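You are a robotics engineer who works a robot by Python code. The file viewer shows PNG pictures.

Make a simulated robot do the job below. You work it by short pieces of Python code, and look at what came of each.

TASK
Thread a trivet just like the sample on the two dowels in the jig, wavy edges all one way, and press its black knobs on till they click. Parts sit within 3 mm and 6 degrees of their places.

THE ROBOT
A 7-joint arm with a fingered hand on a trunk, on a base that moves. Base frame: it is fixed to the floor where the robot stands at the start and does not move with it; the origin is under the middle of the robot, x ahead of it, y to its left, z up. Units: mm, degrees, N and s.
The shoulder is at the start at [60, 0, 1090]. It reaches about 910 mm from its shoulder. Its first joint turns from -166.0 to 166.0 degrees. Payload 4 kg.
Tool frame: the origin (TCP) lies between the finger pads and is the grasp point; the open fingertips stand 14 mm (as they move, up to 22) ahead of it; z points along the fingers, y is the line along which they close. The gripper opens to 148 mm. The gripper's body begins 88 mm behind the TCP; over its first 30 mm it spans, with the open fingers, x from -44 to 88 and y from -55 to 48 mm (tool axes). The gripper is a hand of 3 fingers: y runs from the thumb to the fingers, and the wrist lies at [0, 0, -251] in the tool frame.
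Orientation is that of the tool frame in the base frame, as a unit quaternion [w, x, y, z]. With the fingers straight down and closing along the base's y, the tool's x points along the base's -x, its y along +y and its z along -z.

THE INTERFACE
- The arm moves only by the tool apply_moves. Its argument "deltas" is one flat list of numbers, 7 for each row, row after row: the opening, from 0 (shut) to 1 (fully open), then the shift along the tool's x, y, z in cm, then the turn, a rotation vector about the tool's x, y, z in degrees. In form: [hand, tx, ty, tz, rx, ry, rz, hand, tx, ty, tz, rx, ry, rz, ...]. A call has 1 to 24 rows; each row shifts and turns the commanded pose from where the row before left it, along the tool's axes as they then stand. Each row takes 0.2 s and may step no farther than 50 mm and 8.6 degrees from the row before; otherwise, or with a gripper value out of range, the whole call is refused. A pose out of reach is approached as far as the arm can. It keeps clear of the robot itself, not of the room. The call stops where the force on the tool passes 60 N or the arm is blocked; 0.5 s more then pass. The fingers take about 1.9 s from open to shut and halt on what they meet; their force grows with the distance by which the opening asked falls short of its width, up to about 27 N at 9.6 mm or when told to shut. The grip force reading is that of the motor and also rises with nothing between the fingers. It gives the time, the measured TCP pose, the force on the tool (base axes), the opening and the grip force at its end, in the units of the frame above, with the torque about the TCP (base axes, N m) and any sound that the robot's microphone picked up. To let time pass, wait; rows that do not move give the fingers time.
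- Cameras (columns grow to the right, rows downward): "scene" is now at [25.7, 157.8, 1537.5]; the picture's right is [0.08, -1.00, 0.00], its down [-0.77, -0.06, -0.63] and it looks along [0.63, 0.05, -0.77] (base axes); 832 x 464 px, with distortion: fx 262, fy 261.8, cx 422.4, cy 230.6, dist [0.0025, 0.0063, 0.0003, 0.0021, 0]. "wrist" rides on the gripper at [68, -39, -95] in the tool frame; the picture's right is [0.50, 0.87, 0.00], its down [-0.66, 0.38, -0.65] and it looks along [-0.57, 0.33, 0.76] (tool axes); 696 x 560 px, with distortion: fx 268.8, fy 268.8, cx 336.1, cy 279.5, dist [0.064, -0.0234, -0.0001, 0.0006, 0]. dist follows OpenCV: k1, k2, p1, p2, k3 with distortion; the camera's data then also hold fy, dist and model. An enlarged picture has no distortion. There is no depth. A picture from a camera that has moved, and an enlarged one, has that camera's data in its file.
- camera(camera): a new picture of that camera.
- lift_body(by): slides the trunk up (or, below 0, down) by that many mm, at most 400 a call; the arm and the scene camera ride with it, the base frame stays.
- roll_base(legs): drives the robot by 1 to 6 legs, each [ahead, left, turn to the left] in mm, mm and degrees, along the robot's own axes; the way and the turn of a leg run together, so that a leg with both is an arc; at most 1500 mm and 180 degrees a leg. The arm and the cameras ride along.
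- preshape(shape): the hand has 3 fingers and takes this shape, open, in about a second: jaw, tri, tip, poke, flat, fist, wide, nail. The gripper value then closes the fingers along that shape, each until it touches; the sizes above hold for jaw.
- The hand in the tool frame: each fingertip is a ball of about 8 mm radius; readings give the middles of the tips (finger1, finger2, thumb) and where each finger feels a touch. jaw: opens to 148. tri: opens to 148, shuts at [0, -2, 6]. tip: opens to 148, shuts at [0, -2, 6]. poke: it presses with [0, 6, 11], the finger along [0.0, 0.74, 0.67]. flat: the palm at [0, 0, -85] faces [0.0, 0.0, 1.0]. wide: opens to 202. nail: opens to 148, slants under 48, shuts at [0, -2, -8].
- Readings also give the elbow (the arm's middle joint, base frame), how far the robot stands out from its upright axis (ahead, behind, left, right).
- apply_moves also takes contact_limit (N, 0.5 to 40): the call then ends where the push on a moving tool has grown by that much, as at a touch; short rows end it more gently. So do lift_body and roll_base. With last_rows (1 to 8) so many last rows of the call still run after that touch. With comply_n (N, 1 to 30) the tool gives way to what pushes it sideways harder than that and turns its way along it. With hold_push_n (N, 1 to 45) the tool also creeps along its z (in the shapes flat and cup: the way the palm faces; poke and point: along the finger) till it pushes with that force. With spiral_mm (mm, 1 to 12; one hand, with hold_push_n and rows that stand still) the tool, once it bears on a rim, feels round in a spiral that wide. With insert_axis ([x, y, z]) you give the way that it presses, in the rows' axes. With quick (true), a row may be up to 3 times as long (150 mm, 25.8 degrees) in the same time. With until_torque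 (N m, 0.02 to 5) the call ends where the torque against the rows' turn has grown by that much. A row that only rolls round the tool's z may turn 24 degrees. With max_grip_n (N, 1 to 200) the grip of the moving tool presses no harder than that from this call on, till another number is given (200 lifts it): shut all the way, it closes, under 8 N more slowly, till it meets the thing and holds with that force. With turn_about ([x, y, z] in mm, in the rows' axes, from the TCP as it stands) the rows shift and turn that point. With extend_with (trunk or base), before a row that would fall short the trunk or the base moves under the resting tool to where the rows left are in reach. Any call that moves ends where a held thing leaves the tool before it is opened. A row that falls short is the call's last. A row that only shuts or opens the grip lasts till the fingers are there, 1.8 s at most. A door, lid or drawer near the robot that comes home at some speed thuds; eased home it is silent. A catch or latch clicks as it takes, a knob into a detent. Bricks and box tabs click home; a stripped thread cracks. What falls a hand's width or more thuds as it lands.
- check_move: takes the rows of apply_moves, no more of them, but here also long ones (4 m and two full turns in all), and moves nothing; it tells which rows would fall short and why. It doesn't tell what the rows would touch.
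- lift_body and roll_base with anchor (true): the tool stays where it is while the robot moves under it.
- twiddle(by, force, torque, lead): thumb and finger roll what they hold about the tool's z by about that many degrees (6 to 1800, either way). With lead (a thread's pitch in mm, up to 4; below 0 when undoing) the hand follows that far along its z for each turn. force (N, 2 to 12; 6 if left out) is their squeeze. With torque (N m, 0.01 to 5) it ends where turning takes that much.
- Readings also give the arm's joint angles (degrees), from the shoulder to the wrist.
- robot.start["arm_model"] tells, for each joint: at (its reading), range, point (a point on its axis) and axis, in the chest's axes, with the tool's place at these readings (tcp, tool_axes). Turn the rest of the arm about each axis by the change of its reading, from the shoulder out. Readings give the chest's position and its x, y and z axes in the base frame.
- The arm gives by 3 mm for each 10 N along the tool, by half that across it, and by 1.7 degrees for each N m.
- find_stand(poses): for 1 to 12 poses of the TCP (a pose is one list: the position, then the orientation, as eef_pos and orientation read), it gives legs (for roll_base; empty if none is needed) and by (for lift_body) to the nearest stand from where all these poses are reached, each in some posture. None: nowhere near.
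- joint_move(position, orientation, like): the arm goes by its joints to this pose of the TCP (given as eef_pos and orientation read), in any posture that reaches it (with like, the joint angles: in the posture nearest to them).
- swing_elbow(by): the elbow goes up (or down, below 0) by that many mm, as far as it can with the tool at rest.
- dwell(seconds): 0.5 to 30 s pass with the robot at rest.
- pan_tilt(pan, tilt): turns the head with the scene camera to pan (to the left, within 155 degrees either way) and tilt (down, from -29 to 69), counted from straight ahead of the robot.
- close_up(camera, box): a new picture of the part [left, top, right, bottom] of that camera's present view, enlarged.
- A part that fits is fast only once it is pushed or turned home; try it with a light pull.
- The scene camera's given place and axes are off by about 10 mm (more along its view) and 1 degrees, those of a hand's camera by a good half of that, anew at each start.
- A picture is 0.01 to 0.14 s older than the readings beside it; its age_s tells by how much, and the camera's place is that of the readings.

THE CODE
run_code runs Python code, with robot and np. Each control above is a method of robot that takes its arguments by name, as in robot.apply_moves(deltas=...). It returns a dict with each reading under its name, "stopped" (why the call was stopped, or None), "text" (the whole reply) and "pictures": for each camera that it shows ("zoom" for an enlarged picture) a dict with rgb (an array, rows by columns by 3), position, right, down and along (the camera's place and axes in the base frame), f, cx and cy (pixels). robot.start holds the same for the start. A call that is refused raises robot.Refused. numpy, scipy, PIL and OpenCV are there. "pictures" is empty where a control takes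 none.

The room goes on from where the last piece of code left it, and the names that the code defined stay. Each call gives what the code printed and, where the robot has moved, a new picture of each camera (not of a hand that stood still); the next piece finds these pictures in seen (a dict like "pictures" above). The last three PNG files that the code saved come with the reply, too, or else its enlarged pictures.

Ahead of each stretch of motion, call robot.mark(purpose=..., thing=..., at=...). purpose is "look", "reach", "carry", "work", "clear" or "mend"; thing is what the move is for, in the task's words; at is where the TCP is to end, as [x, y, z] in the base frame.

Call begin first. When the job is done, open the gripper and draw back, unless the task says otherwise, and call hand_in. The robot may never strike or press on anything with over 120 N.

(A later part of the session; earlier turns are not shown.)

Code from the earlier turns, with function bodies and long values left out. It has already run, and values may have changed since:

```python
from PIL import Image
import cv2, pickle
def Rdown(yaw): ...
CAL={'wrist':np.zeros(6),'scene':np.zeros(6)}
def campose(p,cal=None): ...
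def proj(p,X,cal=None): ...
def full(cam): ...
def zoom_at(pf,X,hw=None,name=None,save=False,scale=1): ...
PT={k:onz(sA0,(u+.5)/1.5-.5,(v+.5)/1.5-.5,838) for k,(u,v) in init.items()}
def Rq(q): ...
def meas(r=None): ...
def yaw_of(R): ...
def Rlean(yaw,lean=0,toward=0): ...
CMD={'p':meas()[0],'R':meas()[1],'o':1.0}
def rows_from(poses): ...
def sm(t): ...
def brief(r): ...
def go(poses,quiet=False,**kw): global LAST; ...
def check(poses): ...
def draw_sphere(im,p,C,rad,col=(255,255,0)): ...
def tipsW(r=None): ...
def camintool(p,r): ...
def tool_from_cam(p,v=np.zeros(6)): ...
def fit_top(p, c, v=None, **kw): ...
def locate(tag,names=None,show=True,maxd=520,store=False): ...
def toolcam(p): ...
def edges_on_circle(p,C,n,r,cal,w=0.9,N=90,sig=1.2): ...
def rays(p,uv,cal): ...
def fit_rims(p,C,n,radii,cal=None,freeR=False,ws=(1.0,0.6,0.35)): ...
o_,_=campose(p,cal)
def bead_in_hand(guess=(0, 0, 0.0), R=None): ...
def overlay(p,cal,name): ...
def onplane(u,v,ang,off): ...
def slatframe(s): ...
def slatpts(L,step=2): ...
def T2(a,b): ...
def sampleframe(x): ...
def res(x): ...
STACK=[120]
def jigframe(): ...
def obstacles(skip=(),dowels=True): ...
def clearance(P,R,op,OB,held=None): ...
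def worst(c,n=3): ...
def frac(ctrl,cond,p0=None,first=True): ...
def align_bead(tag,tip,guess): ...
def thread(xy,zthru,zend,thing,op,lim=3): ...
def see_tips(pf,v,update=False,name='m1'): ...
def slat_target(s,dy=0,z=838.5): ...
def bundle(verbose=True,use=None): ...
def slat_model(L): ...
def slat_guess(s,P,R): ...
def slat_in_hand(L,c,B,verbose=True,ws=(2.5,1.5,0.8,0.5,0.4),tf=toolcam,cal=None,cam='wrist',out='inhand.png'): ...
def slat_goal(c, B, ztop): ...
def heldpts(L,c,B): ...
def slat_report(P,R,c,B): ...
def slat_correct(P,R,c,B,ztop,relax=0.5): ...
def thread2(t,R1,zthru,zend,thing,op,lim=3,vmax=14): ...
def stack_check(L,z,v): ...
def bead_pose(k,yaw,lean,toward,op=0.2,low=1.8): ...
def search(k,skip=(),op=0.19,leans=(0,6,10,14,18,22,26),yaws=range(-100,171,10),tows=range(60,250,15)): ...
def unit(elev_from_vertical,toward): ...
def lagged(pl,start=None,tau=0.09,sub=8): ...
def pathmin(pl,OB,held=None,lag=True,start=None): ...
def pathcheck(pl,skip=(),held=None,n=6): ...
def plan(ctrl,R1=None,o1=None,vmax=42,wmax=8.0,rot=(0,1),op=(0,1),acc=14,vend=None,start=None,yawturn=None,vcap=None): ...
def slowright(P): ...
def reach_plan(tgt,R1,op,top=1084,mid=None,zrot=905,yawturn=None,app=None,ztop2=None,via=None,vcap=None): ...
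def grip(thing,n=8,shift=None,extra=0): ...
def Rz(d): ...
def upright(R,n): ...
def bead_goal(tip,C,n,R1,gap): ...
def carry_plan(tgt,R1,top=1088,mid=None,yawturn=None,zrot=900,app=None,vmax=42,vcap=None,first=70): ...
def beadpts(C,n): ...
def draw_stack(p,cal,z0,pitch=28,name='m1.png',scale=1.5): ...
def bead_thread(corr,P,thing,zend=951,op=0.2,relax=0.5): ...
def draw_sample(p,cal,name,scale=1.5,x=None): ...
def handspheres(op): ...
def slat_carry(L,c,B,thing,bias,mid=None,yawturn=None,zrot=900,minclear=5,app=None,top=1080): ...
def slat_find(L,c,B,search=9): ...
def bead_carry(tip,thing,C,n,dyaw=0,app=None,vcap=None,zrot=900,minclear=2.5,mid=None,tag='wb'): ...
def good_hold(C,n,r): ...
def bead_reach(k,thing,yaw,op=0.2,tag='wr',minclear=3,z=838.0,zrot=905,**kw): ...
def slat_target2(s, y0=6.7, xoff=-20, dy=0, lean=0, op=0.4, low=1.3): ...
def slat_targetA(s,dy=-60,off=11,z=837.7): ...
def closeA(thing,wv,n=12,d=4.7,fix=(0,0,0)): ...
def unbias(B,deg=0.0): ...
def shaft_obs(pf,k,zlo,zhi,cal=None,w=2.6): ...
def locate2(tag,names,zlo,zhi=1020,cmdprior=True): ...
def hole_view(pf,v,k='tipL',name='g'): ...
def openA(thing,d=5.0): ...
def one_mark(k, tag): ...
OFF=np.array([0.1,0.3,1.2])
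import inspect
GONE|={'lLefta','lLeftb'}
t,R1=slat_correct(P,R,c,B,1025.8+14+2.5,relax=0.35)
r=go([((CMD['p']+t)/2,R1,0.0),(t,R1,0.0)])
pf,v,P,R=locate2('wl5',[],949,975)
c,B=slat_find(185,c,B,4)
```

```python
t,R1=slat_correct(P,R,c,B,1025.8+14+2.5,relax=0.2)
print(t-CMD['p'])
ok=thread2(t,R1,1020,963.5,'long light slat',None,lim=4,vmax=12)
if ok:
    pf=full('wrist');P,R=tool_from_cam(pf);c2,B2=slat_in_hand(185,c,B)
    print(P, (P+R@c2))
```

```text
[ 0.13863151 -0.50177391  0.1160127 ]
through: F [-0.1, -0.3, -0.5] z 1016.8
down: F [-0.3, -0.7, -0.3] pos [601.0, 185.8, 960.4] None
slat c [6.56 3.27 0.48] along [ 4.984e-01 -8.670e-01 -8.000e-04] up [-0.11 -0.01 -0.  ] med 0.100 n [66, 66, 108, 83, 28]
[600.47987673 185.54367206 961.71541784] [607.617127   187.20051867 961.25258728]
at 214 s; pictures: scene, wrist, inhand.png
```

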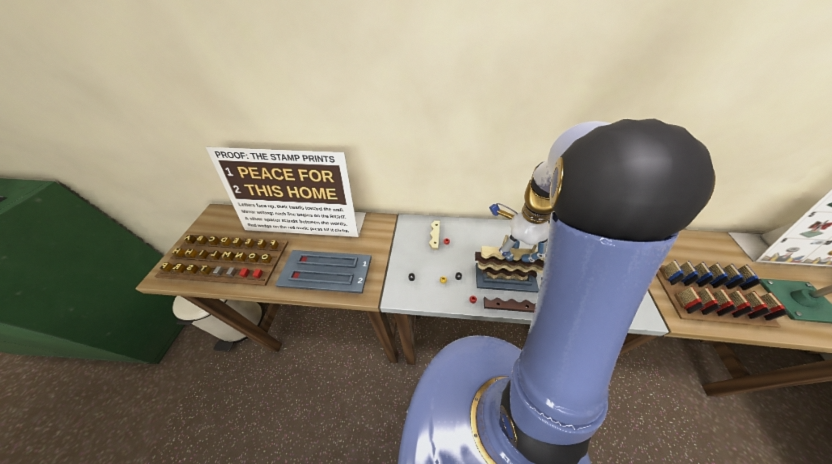

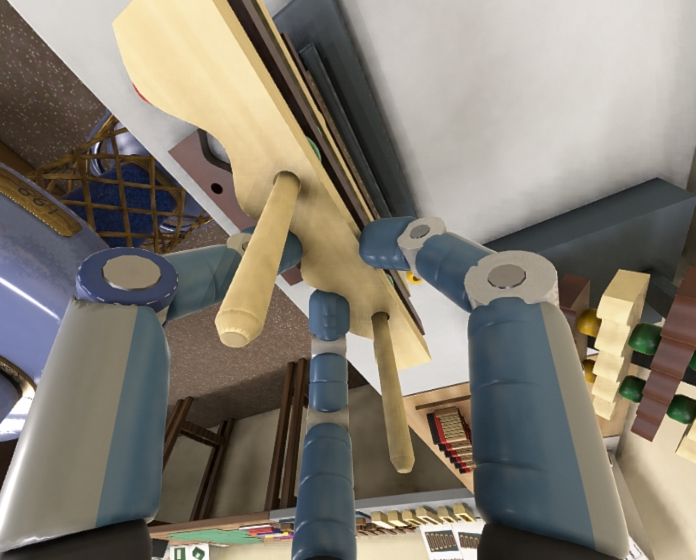

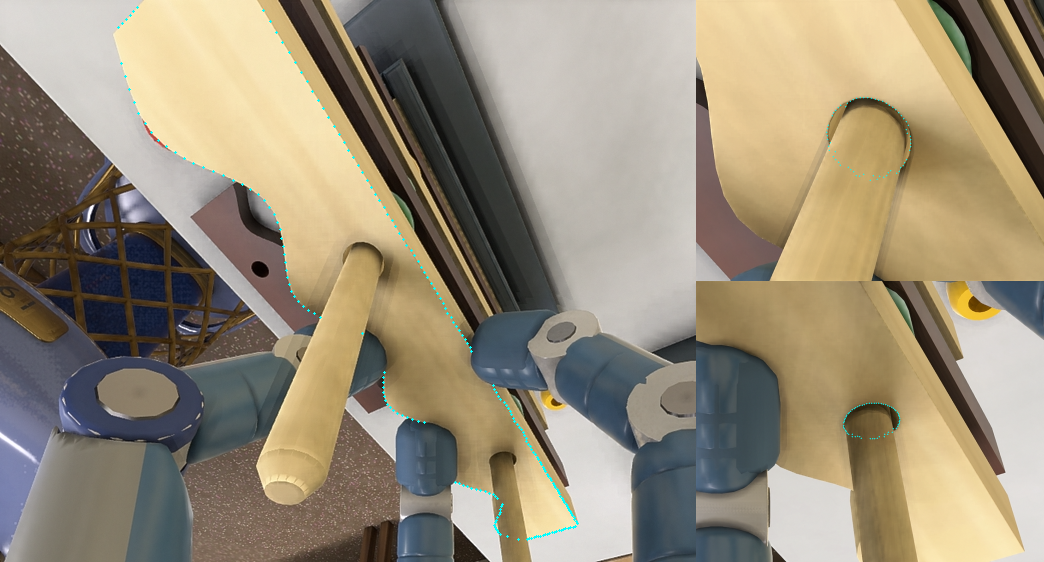

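```python
r=openA('long light slat')
STACK.append(185)
OB=obstacles(['y2'])
for yaw in range(-100,171,10):
    P1=np.array([*PT['y2'][:2],838.]);out=[]
    cl={}
    for z in (838,860,890,920,950,980,1010):
        for k,d in clearance(np.array([*PT['y2'][:2],z]),Rdown(yaw),0.2,OB).items():
            if d<cl.get(k,(1e9,))[0]:cl[k]=(round(d,1),z)
    print(yaw,sorted([(v_,k) for k,v_ in cl.items()])[:3])
```

```text
t 215.4 stop: None pos [596.9 186.1 960.5] yaw -50.5 err [-0.6  1.6 -3. ] [ 0.44 -0.11  0.22] F [0.3, 0.7, -0.2] gap 55.7 gf 0.0
   tips [[32.5, 18.1, 6.8], [-30.8, 16.7, 6.1], [0.3, -36.5, 6.0]] j [-17.2, 14.6, -29.8, 120.9, 10.1, 46.8, 42.4] elbow [338.1, 215.5, 1408.3] chest z 1089.0
   > joints allow a turn about the tool's z of: [180.0, -230.0]
-100 [((np.float64(-9.4), 838), 'palm-stack'), ((np.float64(5.5), 838), 'cam-sample'), ((np.float64(5.7), 838), 'fing-stack')]
-90 [((np.float64(-8.0), 838), 'palm-stack'), ((np.float64(-1.2), 838), 'fing-stack'), ((np.float64(4.0), 838), 'fing-box')]
-80 [((np.float64(-8.4), 890), 'fing-stack'), ((np.float64(-8.0), 838), 'palm-stack'), ((np.float64(-0.3), 838), 'fing-box')]
-70 [((np.float64(-12.0), 838), 'fing-stack'), ((np.float64(-8.0), 838), 'palm-stack'), ((np.float64(-3.1), 838), 'fing-box')]
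-60 [((np.float64(-11.4), 838), 'fing-stack'), ((np.float64(-8.0), 838), 'palm-stack'), ((np.float64(-4.6), 838), 'fing-box')]
-50 [((np.float64(-11.4), 838), 'fing-stack'), ((np.float64(-8.0), 838), 'palm-stack'), ((np.float64(-5.1), 838), 'fing-box')]
-40 [((np.float64(-10.1), 860), 'fing-stack'), ((np.float64(-9.0), 838), 'palm-stack'), ((np.float64(-0.9), 838), 'fing-box')]
-30 [((np.float64(-11.9), 838), 'palm-stack'), ((np.float64(-3.5), 838), 'fing-stack'), ((np.float64(-0.2), 860), 'cam-stack')]
-20 [((np.float64(-14.6), 860), 'cam-stack'), ((np.float64(-10.0), 838), 'palm-stack'), ((np.float64(-0.5), 920), 'cam-dowel')]
-10 [((np.float64(-17.7), 860), 'cam-stack'), ((np.float64(-8.0), 838), 'palm-stack'), ((np.float64(-5.1), 890), 'cam-dowel')]
0 [((np.float64(-16.0), 860), 'cam-stack'), ((np.float64(-8.0), 838), 'palm-stack'), ((np.float64(2.4), 890), 'cam-dowel')]
10 [((np.float64(-10.2), 838), 'cam-stack'), ((np.float64(-8.0), 838), 'palm-stack'), ((np.float64(12.0), 920), 'fing-stack')]
20 [((np.float64(-8.0), 838), 'palm-stack'), ((np.float64(-2.7), 838), 'cam-stack'), ((np.float64(5.7), 838), 'fing-stack')]
30 [((np.float64(-8.0), 838), 'palm-stack'), ((np.float64(-1.2), 838), 'fing-stack'), ((np.float64(4.0), 838), 'fing-box')]
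40 [((np.float64(-8.4), 890), 'fing-stack'), ((np.float64(-8.0), 838), 'palm-stack'), ((np.float64(-0.3), 838), 'fing-box')]
50 [((np.float64(-12.0), 838), 'fing-stack'), ((np.float64(-8.0), 838), 'palm-stack'), ((np.float64(-3.1), 838), 'fing-box')]
60 [((np.float64(-11.4), 838), 'fing-stack'), ((np.float64(-10.2), 860), 'palm-stack'), ((np.float64(-4.6), 838), 'fing-box')]
70 [((np.float64(-11.4), 838), 'fing-stack'), ((np.float64(-11.2), 860), 'palm-stack'), ((np.float64(-5.1), 838), 'fing-box')]
80 [((np.float64(-10.1), 860), 'fing-stack'), ((np.float64(-9.4), 838), 'palm-stack'), ((np.float64(-0.9), 838), 'fing-box')]
90 [((np.float64(-8.0), 838), 'palm-stack'), ((np.float64(-3.5), 838), 'fing-stack'), ((np.float64(6.3), 838), 'fing-box')]
100 [((np.float64(-8.0), 838), 'palm-stack'), ((np.float64(3.6), 838), 'fing-stack'), ((np.float64(13.8), 838), 'fing-box')]
110 [((np.float64(-8.0), 838), 'palm-stack'), ((np.float64(10.7), 838), 'fing-stack'), ((np.float64(17.5), 838), 'wrist-stack')]
120 [((np.float64(-8.0), 838), 'palm-stack'), ((np.float64(14.9), 838), 'fing-jig'), ((np.float64(17.1), 920), 'fing-stack')]
130 [((np.float64(-8.0), 838), 'palm-stack'), ((np.float64(12.0), 920), 'fing-stack'), ((np.float64(12.2), 838), 'fing-jig')]
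140 [((np.float64(-9.0), 838), 'palm-stack'), ((np.float64(5.7), 838), 'fing-stack'), ((np.float64(9.4), 838), 'fing-box')]
150 [((np.float64(-11.9), 838), 'palm-stack'), ((np.float64(-1.2), 838), 'fing-stack'), ((np.float64(4.0), 838), 'fing-box')]
160 [((np.float64(-10.0), 838), 'palm-stack'), ((np.float64(-8.4), 890), 'fing-stack'), ((np.float64(-0.3), 838), 'fing-box')]
170 [((np.float64(-12.0), 838), 'fing-stack'), ((np.float64(-8.0), 838), 'palm-stack'), ((np.float64(-3.1), 838), 'fing-box')]
at 215 s; pictures: scene, wrist
```

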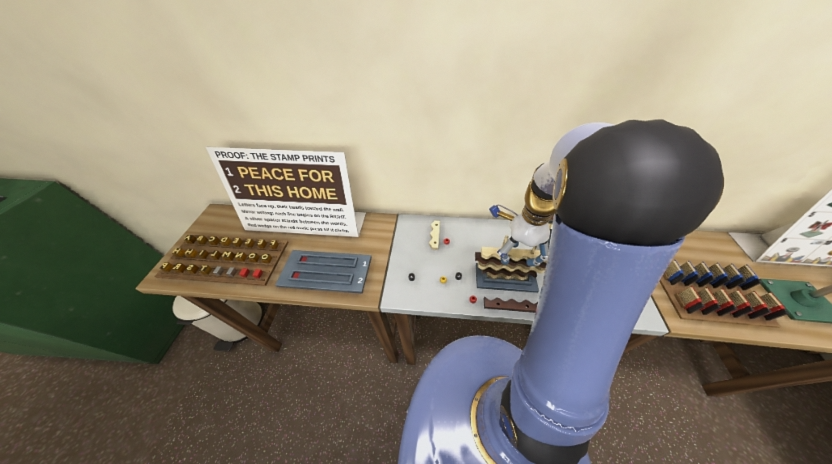

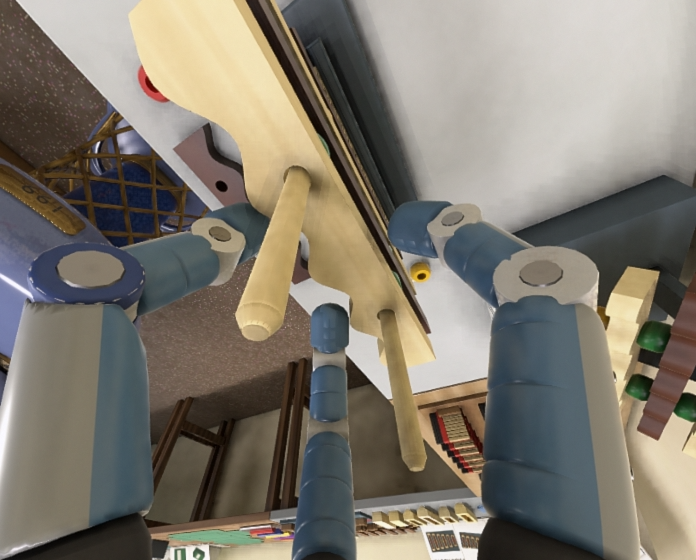

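```python
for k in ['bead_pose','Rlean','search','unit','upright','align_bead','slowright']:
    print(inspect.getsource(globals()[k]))
OB=obstacles(['y2']);res_=[]
for lean in (6,7,8,9,10):
    best=[]
    for yaw in range(-100,171,5):
        for tw in range(230,331,10):
            P1,R1=bead_pose('y2',yaw,lean,tw,0.19)
            cl=clearance(P1,R1,0.19,OB);k=min(cl,key=cl.get);best.append((round(cl[k],1),yaw,tw,k))
    best.sort(reverse=True)
    seenY=[];o=[]
    for b_ in best:
        if all(abs(b_[1]-y)>14 for y in seenY):seenY.append(b_[1]);o.append(b_)
    print(lean,o[:5])
```

```text
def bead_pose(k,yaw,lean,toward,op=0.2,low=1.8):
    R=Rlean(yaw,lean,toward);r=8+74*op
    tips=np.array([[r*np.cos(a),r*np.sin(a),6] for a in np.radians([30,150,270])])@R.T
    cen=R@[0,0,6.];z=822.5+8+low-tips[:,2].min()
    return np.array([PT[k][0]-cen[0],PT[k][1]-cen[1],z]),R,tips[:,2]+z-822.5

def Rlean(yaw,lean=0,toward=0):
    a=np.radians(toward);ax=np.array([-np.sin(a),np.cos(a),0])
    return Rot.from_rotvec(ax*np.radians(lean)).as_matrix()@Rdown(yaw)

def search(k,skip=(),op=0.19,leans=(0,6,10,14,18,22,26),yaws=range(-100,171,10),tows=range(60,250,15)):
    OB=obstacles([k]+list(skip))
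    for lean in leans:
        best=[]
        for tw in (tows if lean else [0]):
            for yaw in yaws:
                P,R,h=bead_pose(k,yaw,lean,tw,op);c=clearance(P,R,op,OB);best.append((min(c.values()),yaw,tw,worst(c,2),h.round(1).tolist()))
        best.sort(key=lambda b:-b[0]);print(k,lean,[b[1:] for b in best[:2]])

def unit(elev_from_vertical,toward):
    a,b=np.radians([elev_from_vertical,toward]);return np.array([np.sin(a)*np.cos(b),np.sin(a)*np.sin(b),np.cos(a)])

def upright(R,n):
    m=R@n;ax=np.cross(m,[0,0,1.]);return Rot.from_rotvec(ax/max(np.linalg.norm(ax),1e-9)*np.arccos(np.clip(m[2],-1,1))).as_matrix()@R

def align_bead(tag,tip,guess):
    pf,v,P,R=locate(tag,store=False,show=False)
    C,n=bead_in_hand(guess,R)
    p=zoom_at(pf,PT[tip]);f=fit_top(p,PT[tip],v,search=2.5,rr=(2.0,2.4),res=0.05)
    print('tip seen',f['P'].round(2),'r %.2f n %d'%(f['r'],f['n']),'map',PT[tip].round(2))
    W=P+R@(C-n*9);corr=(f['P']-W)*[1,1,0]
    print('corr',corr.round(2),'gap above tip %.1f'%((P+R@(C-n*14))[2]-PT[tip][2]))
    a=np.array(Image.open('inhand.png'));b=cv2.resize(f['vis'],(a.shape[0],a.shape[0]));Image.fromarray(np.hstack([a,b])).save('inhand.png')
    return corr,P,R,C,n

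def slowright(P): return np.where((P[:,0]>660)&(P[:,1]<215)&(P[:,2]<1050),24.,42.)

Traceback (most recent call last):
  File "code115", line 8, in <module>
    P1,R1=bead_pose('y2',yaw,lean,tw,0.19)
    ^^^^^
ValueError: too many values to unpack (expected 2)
at 215 s; pictures: none, as the robot has not moved
```

```python
OB=obstacles(['y2']);res_=[]
for lean in (5,6,7,8,9,10):
    best=[]
    for yaw in range(-100,171,5):
        for tw in range(230,331,10):
            P1,R1,h=bead_pose('y2',yaw,lean,tw,0.17)
            cl=clearance(P1,R1,0.17,OB);k=min(cl,key=cl.get);best.append((round(float(cl[k]),1),yaw,tw,k))
    best.sort(reverse=True)
    seenY=[];o=[]
    for b_ in best:
        if all(abs(b_[1]-y)>14 for y in seenY):seenY.append(b_[1]);o.append(b_)
    print(lean,o[:6])
pf=full('wrist');p=zoom_at(pf,PT['y2'],hw=70,name='z1',save=True)
```

```text
5 [(-0.9, 20, 280, 'palm-stack'), (-2.3, 35, 310, 'palm-stack'), (-2.5, 120, 290, 'palm-stack'), (-2.5, 105, 290, 'palm-stack'), (-2.5, 90, 280, 'palm-stack'), (-2.6, 135, 300, 'palm-stack')]
6 [(0.6, 25, 290, 'palm-stack'), (-1.4, 125, 290, 'palm-stack'), (-1.4, 110, 290, 'palm-stack'), (-1.4, 95, 290, 'palm-stack'), (-1.6, 140, 300, 'palm-stack'), (-1.6, -100, 300, 'palm-stack')]
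7 [(2.1, 25, 300, 'palm-stack'), (-0.2, 115, 290, 'palm-stack'), (-0.3, 100, 290, 'palm-stack'), (-0.3, 85, 280, 'palm-stack'), (-0.4, 135, 300, 'palm-stack'), (-0.5, -95, 300, 'palm-stack')]
8 [(3.7, 25, 290, 'palm-stack'), (1.0, 110, 290, 'palm-stack'), (0.9, 125, 290, 'palm-stack'), (0.9, 95, 290, 'palm-stack'), (0.7, 140, 300, 'palm-stack'), (0.5, -90, 300, 'palm-stack')]
9 [(5.4, 25, 290, 'palm-stack'), (2.6, 110, 290, 'palm-stack'), (2.1, 95, 290, 'palm-stack'), (2.0, 130, 300, 'palm-stack'), (1.7, 145, 300, 'palm-stack'), (1.6, -90, 310, 'palm-stack')]
10 [(6.0, 20, 270, 'cam-stack'), (4.5, 110, 290, 'palm-stack'), (3.6, 95, 290, 'palm-stack'), (3.5, 125, 300, 'palm-stack'), (3.0, 140, 300, 'palm-stack'), (2.6, -90, 290, 'palm-stack')]
at 215 s; pictures: z1.png
```

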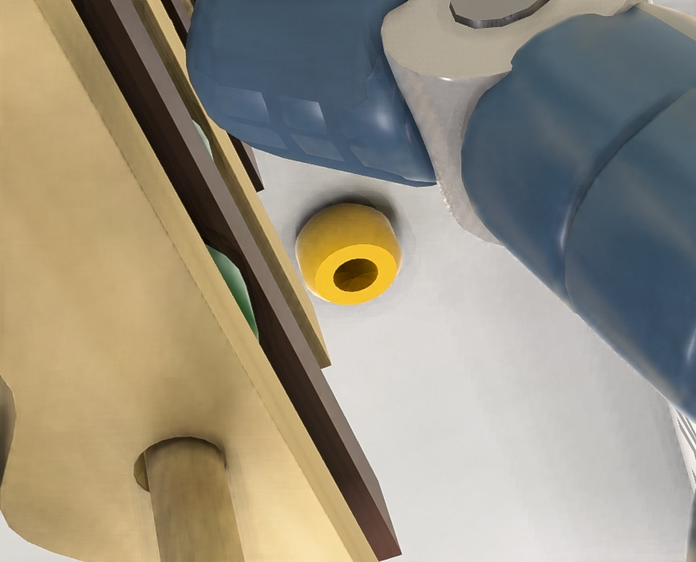

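```python
def offpose(k,yaw,lean,tw,e,fi,margin=2.8,low=1.5):
    r_=18+e+margin;op=(r_-8)/74
    P1,R1,h=bead_pose(k,yaw,lean,tw,op,low)
    a=np.radians([30,150,270][fi]);d=R1@[np.cos(a),np.sin(a),0];d[2]=0;d/=np.linalg.norm(d)
    return P1-d*e,R1,op,h
for lean in (0,3,4,5,6):
  for e in (4,6,8,10,13):
    best=[]
    for yaw in list(range(0,50,5))+list(range(-100,-70,5))+list(range(110,165,5)):
        fi=0 if 0<=yaw<60 else (1 if yaw>100 else 2)
        for tw in (range(260,331,15) if lean else [0]):
            P1,R1,op,h=offpose('y2',yaw,lean,tw,e,fi)
            cl=clearance(P1,R1,op,OB);k=min(cl,key=cl.get);best.append((round(float(cl[k]),1),yaw,tw,k,round(op,2),h.round(1).tolist()))
    best.sort(reverse=True)
    print(lean,e,best[0],[b_[:4] for b_ in best if b_[1]>100][0])
```

```text
0 4 (-5.6, 20, 0, 'palm-stack', 0.23, [9.5, 9.5, 9.5]) (-8.0, 155, 0, 'palm-stack')
0 6 (-3.9, 20, 0, 'palm-stack', 0.25, [9.5, 9.5, 9.5]) (-8.0, 155, 0, 'palm-stack')
0 8 (-2.2, 20, 0, 'palm-stack', 0.28, [9.5, 9.5, 9.5]) (-8.0, 160, 0, 'palm-stack')
0 10 (-0.4, 20, 0, 'palm-stack', 0.31, [9.5, 9.5, 9.5]) (-8.0, 160, 0, 'palm-stack')
0 13 (2.2, 20, 0, 'palm-stack', 0.35, [9.5, 9.5, 9.5]) (-6.6, 110, 0, 'palm-stack')
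3 4 (-0.6, 20, 290, 'palm-stack', 0.23, [11.7, 9.5, 10.6]) (-4.6, 125, 290, 'palm-stack')
3 6 (1.1, 20, 290, 'cam-stack', 0.25, [11.9, 9.5, 10.7]) (-4.5, 140, 305, 'palm-stack')
3 8 (2.7, 20, 275, 'palm-stack', 0.28, [12.0, 9.5, 10.2]) (-4.0, 110, 290, 'palm-stack')
3 10 (4.4, 20, 275, 'fing-stack', 0.31, [12.2, 9.5, 10.2]) (-3.1, 110, 290, 'palm-stack')
3 13 (5.5, 20, 290, 'cam-stack', 0.35, [12.6, 9.5, 11.0]) (-1.6, 110, 290, 'palm-stack')
4 4 (0.9, 20, 275, 'palm-stack', 0.23, [12.4, 9.5, 10.3]) (-3.4, 120, 290, 'palm-stack')
4 6 (2.6, 20, 275, 'palm-stack', 0.25, [12.6, 9.5, 10.3]) (-3.2, 125, 290, 'palm-stack')
4 8 (4.3, 20, 275, 'palm-stack', 0.28, [12.9, 9.5, 10.4]) (-2.4, 110, 290, 'palm-stack')
4 10 (4.9, 20, 275, 'fing-stack', 0.31, [13.1, 9.5, 10.5]) (-1.4, 110, 290, 'palm-stack')
4 13 (6.0, 20, 290, 'cam-stack', 0.35, [13.6, 9.5, 11.5]) (0.0, 110, 290, 'palm-stack')
5 4 (2.4, 25, 290, 'palm-stack', 0.23, [13.2, 9.5, 11.1]) (-2.2, 120, 290, 'palm-stack')
5 6 (4.0, 25, 305, 'palm-stack', 0.25, [13.5, 9.5, 12.1]) (-1.8, 110, 290, 'palm-stack')
5 8 (5.2, 20, 275, 'cam-stack', 0.28, [13.7, 9.5, 10.6]) (-0.8, 110, 290, 'palm-stack')
5 10 (5.6, 20, 275, 'fing-stack', 0.31, [14.0, 9.5, 10.7]) (0.1, 110, 290, 'palm-stack')
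5 13 (6.7, 20, 290, 'cam-stack', 0.35, [14.6, 9.5, 12.1]) (1.6, 110, 290, 'palm-stack')
6 4 (4.0, 25, 290, 'palm-stack', 0.23, [14.0, 9.5, 11.4]) (-1.0, 125, 290, 'palm-stack')
6 6 (4.8, 20, 275, 'cam-stack', 0.25, [14.2, 9.5, 10.8]) (-0.3, 110, 290, 'palm-stack')
6 8 (5.9, 20, 275, 'fing-stack', 0.28, [14.5, 9.5, 10.8]) (0.7, 110, 290, 'palm-stack')
6 10 (6.4, 20, 275, 'fing-stack', 0.31, [14.9, 9.5, 10.9]) (1.7, 110, 290, 'palm-stack')
6 13 (7.5, 20, 290, 'cam-stack', 0.35, [15.6, 9.5, 12.6]) (3.2, 110, 290, 'palm-stack')
at 215 s; pictures: none, as the robot has not moved
```

```python
P1,R1,op,h=offpose('y2',20,4.5,278,9,0);print(P1,op,h)
print(worst(clearance(P1,R1,op,OB),5))
for el,tw in ((5,280),(8,270),(10,270),(10,255),(13,265),(13,250)):
    app=unit(el,tw);hov=P1+app*20
    pl=reach_plan(hov+OFF,R1,op,zrot=1000,app=app,vcap=lambda P:np.where(P[:,2]<1000,26.,42.)*np.where((P[:,1]<120),1,42/26.))
    print(el,tw,end=' ');b=pathcheck(pl,['y2'],n=7)
```

```text
[644.80912094  42.73236135 839.71903684] 0.2945945945945946 [13.46118006  9.5        10.75141845]
[('cam-stack', 5.1), ('fing-stack', 5.4), ('palm-stack', 6.0), ('fing-box', 9.8), ('fing-jig', 16.9)]
5 280 20 rows; clearance [('fing-stack', 1.9, '~z965'), ('cam-stack', 6.3, 'z860'), ('fing-box', 14.4, 'z860'), ('fing-dowel', 16.8, '~z1029'), ('palm-stack', 18.5, 'z860'), ('palm-dowel', 22.1, '~z964'), ('fing-sample', 22.1, 'z860')]
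8 270 20 rows; clearance [('fing-stack', 1.9, '~z965'), ('cam-stack', 7.1, 'z860'), ('fing-box', 14.8, 'z860'), ('fing-dowel', 16.8, '~z1029'), ('palm-stack', 18.8, 'z860'), ('palm-dowel', 22.1, '~z964'), ('fing-sample', 22.8, 'z860')]
10 270 20 rows; clearance [('fing-stack', 1.9, '~z965'), ('cam-stack', 7.5, 'z860'), ('fing-box', 14.9, 'z860'), ('fing-dowel', 16.7, '~z1029'), ('palm-stack', 19.0, 'z860'), ('palm-dowel', 22.1, '~z964'), ('fing-sample', 23.0, 'z860')]
10 255 20 rows; clearance [('fing-stack', 1.9, '~z965'), ('cam-stack', 8.1, 'z860'), ('fing-box', 15.7, 'z860'), ('fing-dowel', 16.8, '~z1029'), ('palm-stack', 18.8, 'z860'), ('palm-dowel', 22.1, '~z964'), ('fing-sample', 23.8, 'z860')]
13 265 20 rows; clearance [('fing-stack', 1.9, '~z965'), ('cam-stack', 8.4, 'z860'), ('fing-box', 15.4, 'z860'), ('fing-dowel', 16.8, '~z1030'), ('palm-stack', 19.2, 'z860'), ('palm-dowel', 22.1, '~z964'), ('fing-sample', 23.8, 'z860')]
13 250 20 rows; clearance [('fing-stack', 1.9, '~z965'), ('cam-stack', 9.1, 'z860'), ('fing-box', 16.4, 'z860'), ('fing-dowel', 16.9, '~z1029'), ('palm-stack', 18.9, 'z860'), ('palm-dowel', 22.1, '~z964'), ('fing-sample', 24.7, 'z860')]
at 215 s; pictures: none, as the robot has not moved
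```

```python
app=unit(10,255);hov=P1+app*20;OPY=op;PY,RY=P1.copy(),R1.copy()
pl=reach_plan(hov+OFF,R1,op,zrot=1000,app=app,vcap=lambda P:np.where((P[:,2]<1000)&(P[:,1]<120),26.,42.))
check(pl)
robot.mark(purpose='reach',thing='yellow bead',at=list(P1))
r=go(pl)
pf,v,P,R=locate('wy1',show=True)
print('tcp - hover',(P-hov).round(2))
```

```text
20 rows: every row is in reach
fingertips at the last pose, as now bent (base frame): [[649.0, 78.0, 855.0], [670.0, 18.0, 850.0], [609.0, 29.0, 851.0]]
t 219.9 stop: None pos [642.5  40.9 858.2] yaw 20.0 err [-1.5  1.2 -2.4] [ 0.32 -0.2   0.03] F [0.5, 0.4, 0.2] gap 44.0 gf 0.0
   tips [[24.9, 14.4, 5.5], [-26.3, 14.8, 5.9], [0.5, -30.2, 5.5]] j [13.8, 37.0, -22.3, 108.0, 26.4, 42.4, -62.0] elbow [455.9, 151.2, 1337.7] chest z 1089.9
   > joints allow a turn about the tool's z of: [260.0, -180.0]
wy1 n 1 res {'y2': 0.01} v [ 1.01  0.07 -0.02 -0.    0.02  0.  ]
   vision tcp [643.98  40.41 858.52] yaw 20.03 tilt [-0.48  4.93] cmd-vis [ 0.03 -0.73  2.09] read-vis [-1.48  0.49 -0.32]
tcp - hover [ 0.07  1.03 -0.89]
at 220 s; pictures: scene, wrist, loc.png
```

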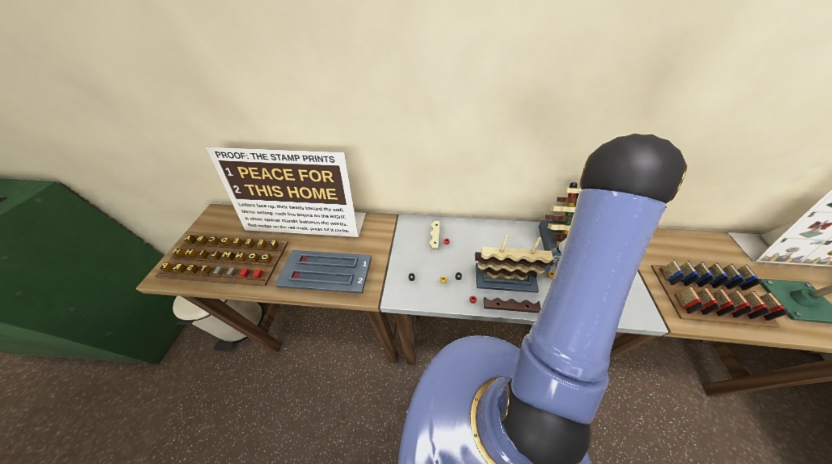

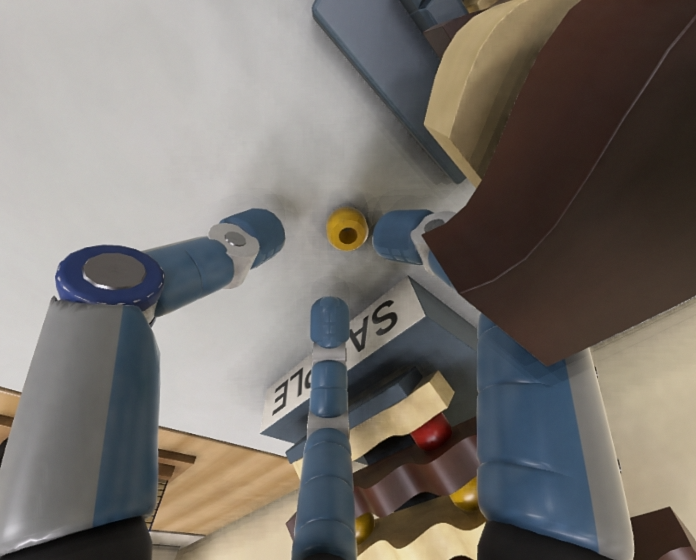

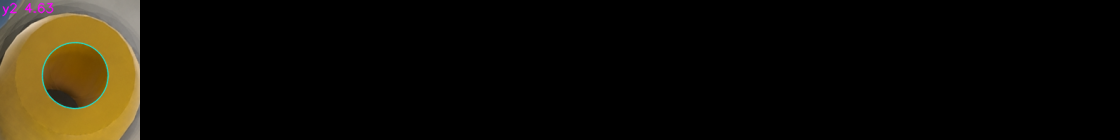

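```python
Cb,Pg,Rg=one_mark('y2','wy1')
print('bead - tcp (direct)',(Cb-Pg).round(2),'planned',(PT['y2']-hov).round(2))
draw_stack(pf,{'wrist':CAL['wrist']+v},848)
print(worst(clearance(P,R,OPY,OB),5));print(worst(clearance(P+(PY-hov),R,OPY,OB),5))
o_,_=campose(pf,{'wrist':CAL['wrist']+v});print('cam',o_,'dist to stack',OB[2].query(o_)[0],OB[2].query(o_+PY-hov)[0])
```

```text
bead seen at [645.6   51.3  836.35] tilt [ 0.5 -0.1] med 0.018 given tcp [643.27  39.64 858.4 ]
bead - tcp (direct) [  2.33  11.65 -22.05] planned [  2.4   12.68 -22.92]
Traceback (most recent call last):
  File "code120", line 3, in <module>
    draw_stack(pf,{'wrist':CAL['wrist']+v},848)
    ~~~~~~~~~~^^^^^^^^^^^^^^^^^^^^^^^^^^^^^^^^^
  File "code47", line 8, in draw_stack
    for u,v_ in uv[:80:2]:cv2.circle(im,(int(u*16),int(v_*16)),16,(255,0,255),-1,cv2.LINE_AA,4)
                          ~~~~~~~~~~^^^^^^^^^^^^^^^^^^^^^^^^^^^^^^^^^^^^^^^^^^^^^^^^^^^^^^^^^^^
cv2.error: OpenCV(4.12.0) :-1: error: (-5:Bad argument) in function 'circle'
> Overload resolution failed:
>  - Can't parse 'center'. Sequence item with index 0 has a wrong type
>  - Can't parse 'center'. Sequence item with index 0 has a wrong type
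at 220 s; pictures: g.png
```

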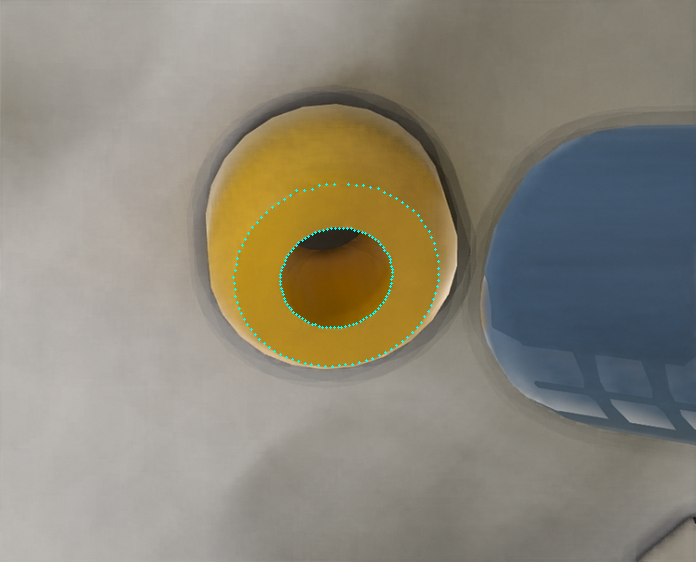

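```python
def draw_stack2(p,cal,name='m1.png',scale=1.5):
    im=cv2.resize(p['rgb'],None,fx=scale,fy=scale,interpolation=cv2.INTER_CUBIC);cj,e,w=jigframe();o_,Rc=campose(p,cal)
    for i,L in enumerate(STACK):
        xs=np.linspace(-L/2,L/2,120);o=np.r_[np.c_[xs,15+5*np.cos(2*np.pi*xs/40)],np.c_[xs,-11+0*xs]]
        for dz in (0,-14):
            X=np.array([cj[0],cj[1],848+28*i+dz])+o[:,:1]*e+o[:,1:]*w
            Q=(X-o_)@Rc;X=X[(Q[:,2]>5)&(np.hypot(Q[:,0],Q[:,1])<1.6*Q[:,2])]
            if not len(X):continue
            uv=(proj(p,X,cal)+.5)*scale-.5
            for u,v_ in uv:
                if abs(u)<3000 and abs(v_)<3000:cv2.circle(im,(int(u*16),int(v_*16)),20,(255,0,255) if dz==0 else (0,255,255),-1,cv2.LINE_AA,4)
    Image.fromarray(im).save(name)
draw_stack2(pf,{'wrist':CAL['wrist']+v})
print(worst(clearance(P,R,OPY,OB),5));print(worst(clearance(P+(PY-hov),R,OPY,OB),5))
o_,_=campose(pf,{'wrist':CAL['wrist']+v});print('cam',o_,'dist to stack',OB[2].query(o_)[0],OB[2].query(o_+PY-hov)[0])
```

```text
[('fing-stack', 4.6), ('cam-stack', 8.2), ('fing-box', 15.2), ('palm-stack', 18.1), ('fing-sample', 23.2)]
[('fing-stack', 5.1), ('cam-stack', 5.3), ('palm-stack', 5.8), ('fing-box', 9.5), ('fing-jig', 15.9)]
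cam [588.64541562  83.51316494 954.41300063] dist to stack 22.169705693298766 19.5101432318549
at 220 s; pictures: m1.png
```

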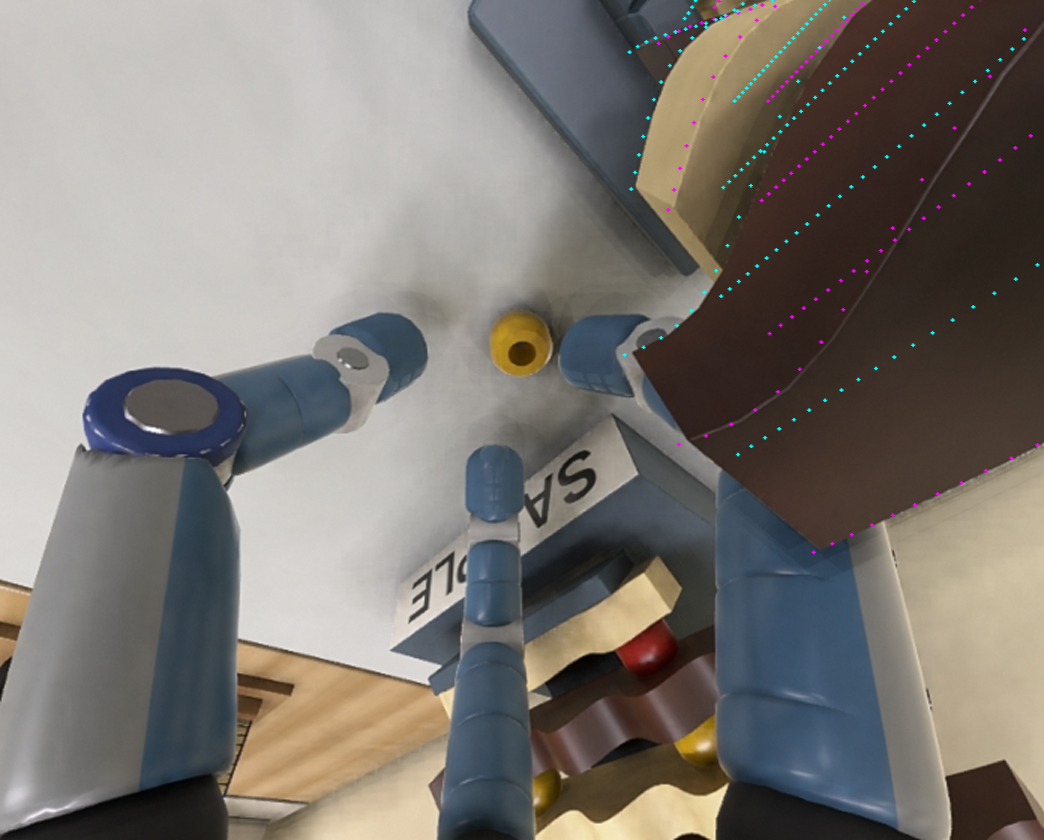

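```python
t=PY+[0.0,-0.6,1.8]
robot.mark(purpose='reach',thing='yellow bead',at=list(PY))
p0=CMD['p'].copy()
r=go([(p0+(t-p0)*s,RY,OPY) for s in (0.25,0.5,0.75,1)],contact_limit=4)
Cb,Pg,Rg=one_mark('y2','wy2')
print('bead - tcp (direct)',(Cb-Pg).round(2),'planned',(PT['y2']-PY).round(2))
print('bead in tool',(Rg.T@(Cb-[0,0,5]-Pg)).round(2))
```

```text
t 221.2 stop: None pos [643.3  43.2 838.6] yaw 20.0 err [-1.5  1.1 -2.9] [ 0.32 -0.2   0.03] F [-0.3, -0.9, 1.1] gap 44.0 gf 0.2
   tips [[24.9, 14.4, 5.5], [-26.3, 14.8, 5.9], [0.5, -30.2, 5.5]] j [14.6, 39.4, -20.8, 108.0, 27.7, 40.0, -62.8] elbow [465.3, 146.3, 1328.2] chest z 1089.9
   > joints allow a turn about the tool's z of: [260.0, -180.0]
bead seen at [646.14  53.   836.44] tilt [ 0.2 -0.1] med 0.018 given tcp [644.6   43.23 838.48]
bead - tcp (direct) [ 1.54  9.77 -2.04] planned [ 1.51  9.33 -3.22]
bead in tool [8.02 4.64 7.84]
at 221 s; pictures: scene, wrist, g.png
```

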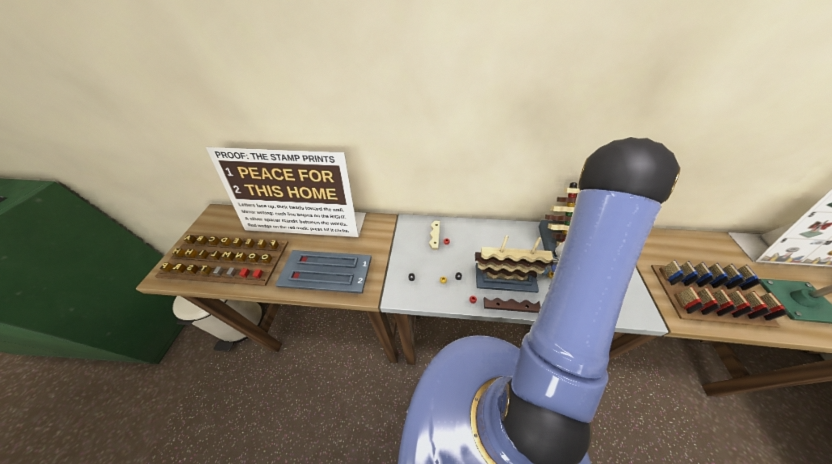

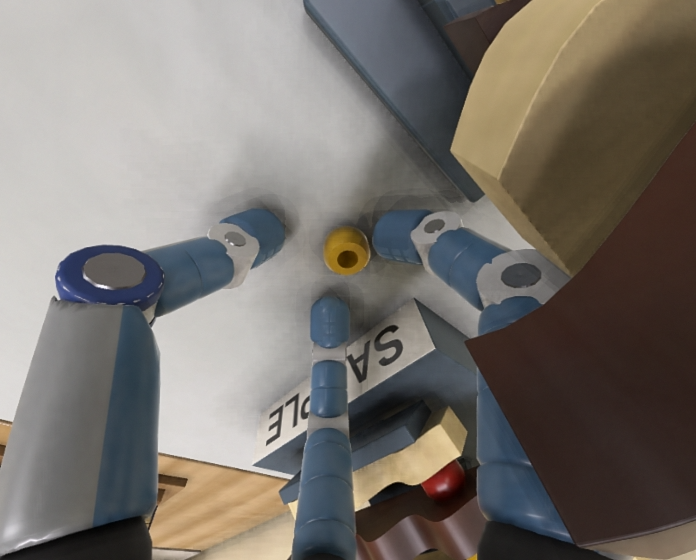

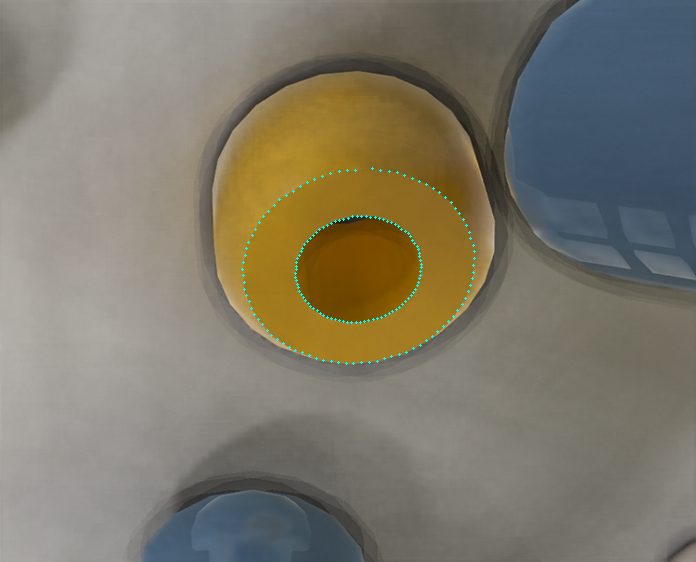

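```python
r=grip('yellow bead',8,extra=1)
GONE.add('y2')
C,n=bead_in_hand((0,0,1.5),CMD['R'])
print(good_hold(C,n,r))
```

```text
t 223.0 stop: None pos [643.4  43.2 838.8] yaw 20.0 err [-1.4  1.1 -2.7] [ 0.32 -0.2   0.03] F [0.0, 0.5, -0.4] gap 14.9 gf 8.0
   tips [[13.8, 8.6, 6.1], [-13.4, 6.8, 6.2], [0.5, -14.8, 6.1]] j [14.6, 39.4, -20.8, 108.1, 27.7, 40.0, -62.8] elbow [465.3, 146.3, 1328.2] chest z 1089.9
   > mean force: [-0.05, -0.12, 0.18]
   > touch: [[9.0, 5.0, 6.4], [-7.9, 6.3, 5.9], [1.8, -8.6, 5.4]]
   > joints allow a turn about the tool's z of: [260.0, -180.0]
bead top in tool [1.38 0.33 1.74] tilt [-1.1 -0.4 -0.1] med 0.024
True
at 223 s; pictures: scene, wrist, inhand.png
```

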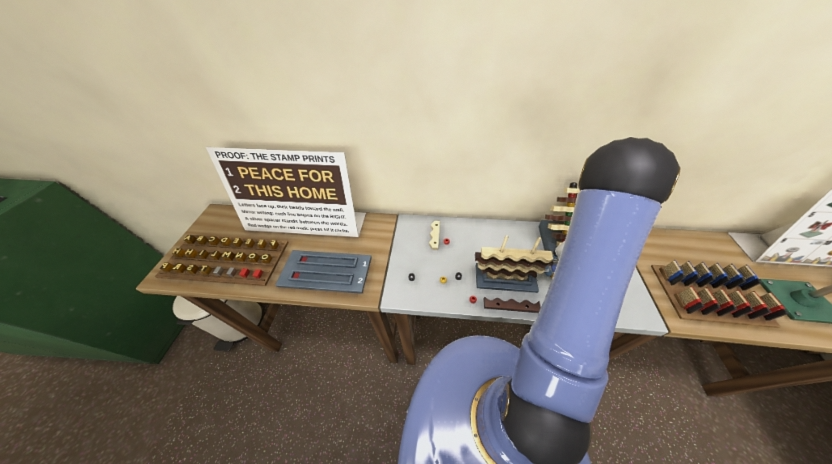

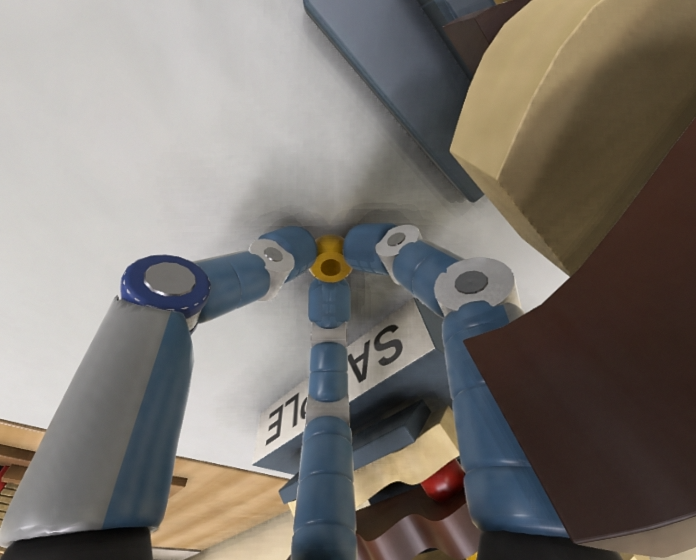

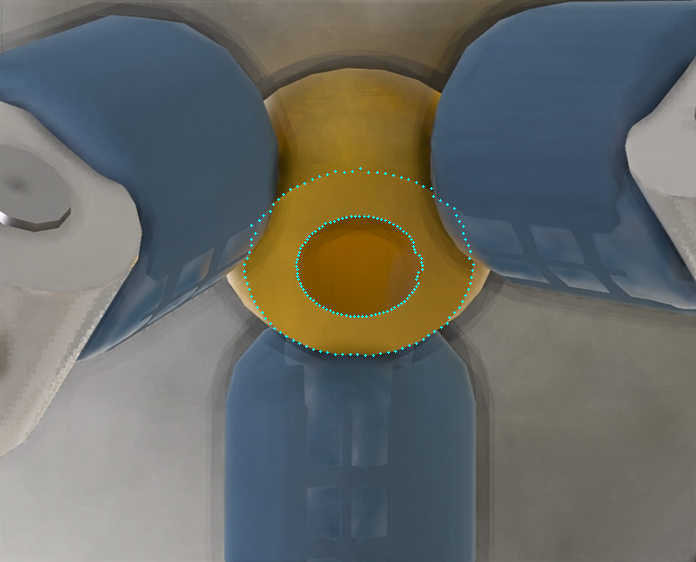

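```python
out=bead_carry('tipR','yellow bead',C,n,dyaw=15,app=unit(10,255),zrot=1000,vcap=lambda P:np.where((P[:,2]<1000)&(P[:,1]<120),26.,42.))
if out: corr,P,R,C,n=out
```

```text
16 rows; clearance [('fing-stack', 4.6, 'z871'), ('cam-stack', 5.7, '~z841'), ('palm-stack', 6.8, '~z841'), ('fing-box', 16.1, '~z841'), ('held-dowel', 17.4, 'z1058'), ('fing-dowel', 19.7, 'z1058')]
t 226.7 stop: None pos [ 613.9  148.5 1055.9] yaw 35.2 err [-1.1  1.6 -2.9] [ 0.43 -0.04  0.18] F [0.5, -0.5, -0.4] gap 15.4 gf 8.3
   tips [[13.8, 8.6, 6.1], [-13.4, 6.8, 6.2], [-0.7, -14.8, 5.4]] j [-0.8, 9.7, -20.0, 107.0, 7.0, 66.0, -46.5] elbow [317.9, 181.1, 1416.3] chest z 1089.9
   > touch: [[10.2, 4.9, 5.7], [-7.2, 6.2, 5.4], [0.1, -8.1, 5.9]]
   > joints allow a turn about the tool's z of: [270.0, -130.0]
wb n 4 res {'r4': 0.06, 'dFRb': 0.02, 'lShorta': 0.03, 'lShortb': 0.03} v [ 1.   -0.98 -0.53  0.05  0.06  0.04]
   vision tcp [ 614.28  147.4  1056.51] yaw 35.21 tilt [-1.5   3.44] cmd-vis [ 0.68 -0.55  2.33] read-vis [-0.38  1.1  -0.61]
bead top in tool [1.77 0.59 1.46] tilt [ 0.5 -0.3  0. ] med 0.020
tip seen [ 613.7   147.88 1025.79] r 1.90 n 65 map [ 614.19  147.66 1025.79]
corr [-0.09 -1.35 -0.  ] gap above tip 15.4
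at 227 s; pictures: scene, wrist, inhand.png
```

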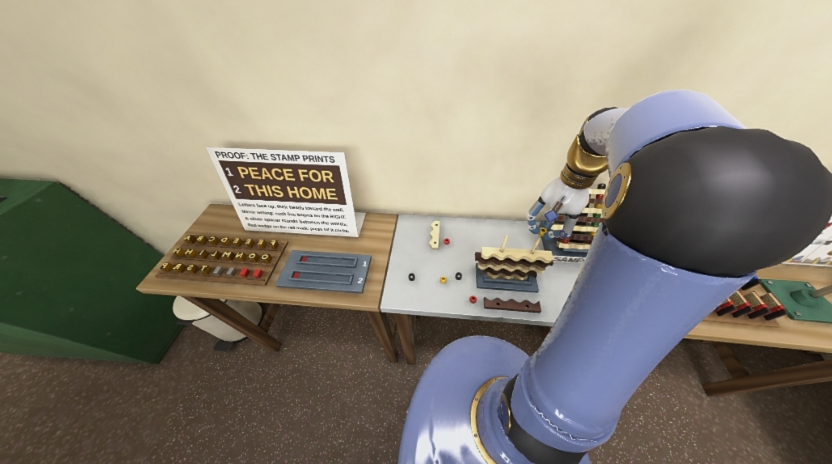

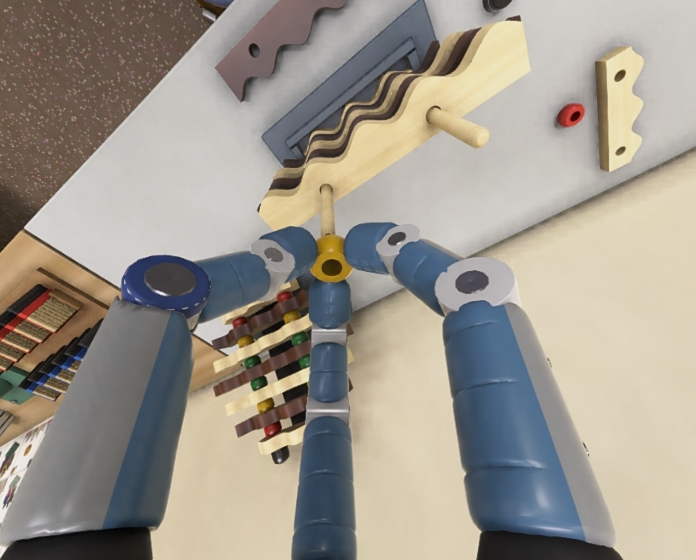

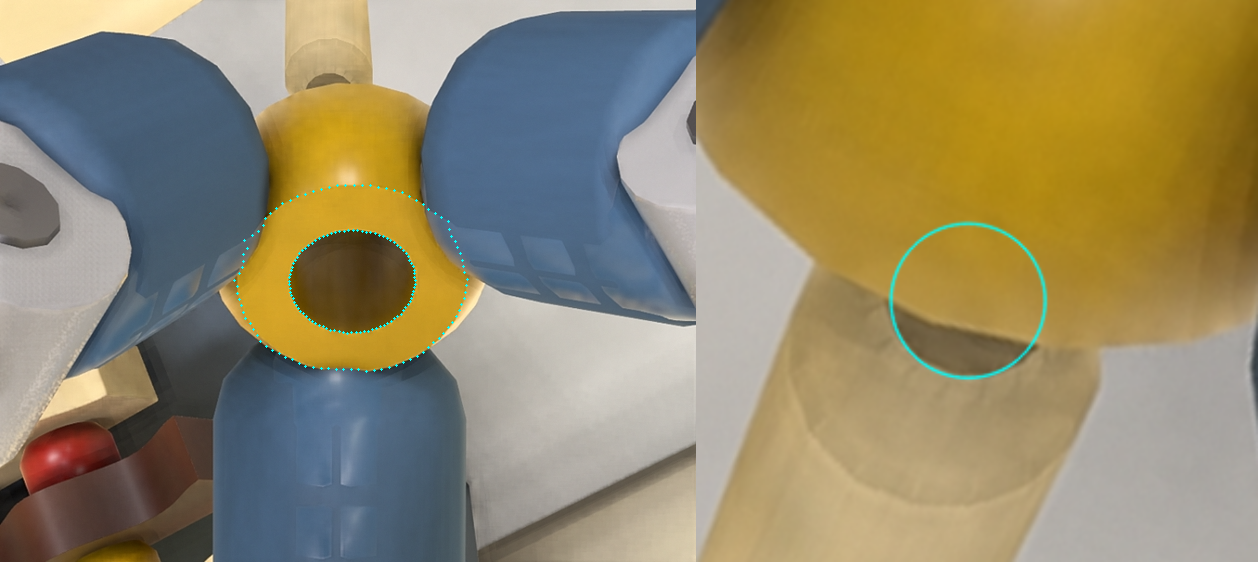

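```python
corr=np.array([0.15,-1.45,0])
ok=bead_thread(corr,P,'yellow bead',zend=980)
if ok:
    OB=obstacles(['y1'])
    for yaw in range(20,111,10):
        print(yaw,worst(clearance(np.array([*PT['y1'][:2],838.]),Rdown(yaw),0.2,OB),3))
```

```text
through: F [0.6, 0.1, -0.6] z 1023.0
down: F [0.1, -0.4, 0.5] pos [612.4, 146.5, 978.4] None
t 231.6 stop: None pos [612.4 146.5 978.7] yaw 35.2 err [-2.5  0.5 -1.3] [ 0.43 -0.04  0.18] F [0.1, -1.1, -0.2] gap 29.7 gf 0.0
   tips [[20.1, 11.2, 6.3], [-18.8, 11.1, 5.4], [-0.1, -22.5, 6.0]] j [-1.7, 16.2, -22.0, 114.2, 11.4, 53.3, -51.1] elbow [352.0, 190.1, 1405.2] chest z 1090.0
   > mean force: [0.08, -0.16, -0.02]
   > joints allow a turn about the tool's z of: [270.0, -130.0]
20 [('fing-k2', 3.4), ('fing-stack', 39.3), ('fing-k1', 41.9)]
30 [('fing-k2', 8.6), ('fing-k1', 39.2), ('palm-stack', 41.7)]
40 [('fing-k2', 14.1), ('palm-stack', 37.8), ('fing-k1', 38.6)]
50 [('fing-k2', 19.5), ('palm-stack', 31.4), ('fing-k1', 40.1)]
60 [('fing-k2', 23.7), ('palm-stack', 24.0), ('fing-k1', 43.4)]
70 [('fing-k2', 18.4), ('palm-stack', 22.1), ('fing-stack', 47.7)]
80 [('fing-k2', 13.1), ('palm-stack', 25.6), ('fing-stack', 41.0)]
90 [('fing-k2', 7.6), ('palm-stack', 30.9), ('fing-stack', 35.4)]
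100 [('fing-k2', 2.5), ('fing-stack', 31.5), ('palm-stack', 37.7)]
110 [('fing-k2', -1.1), ('fing-stack', 30.1), ('palm-stack', 39.0)]
at 232 s; pictures: scene, wrist
```

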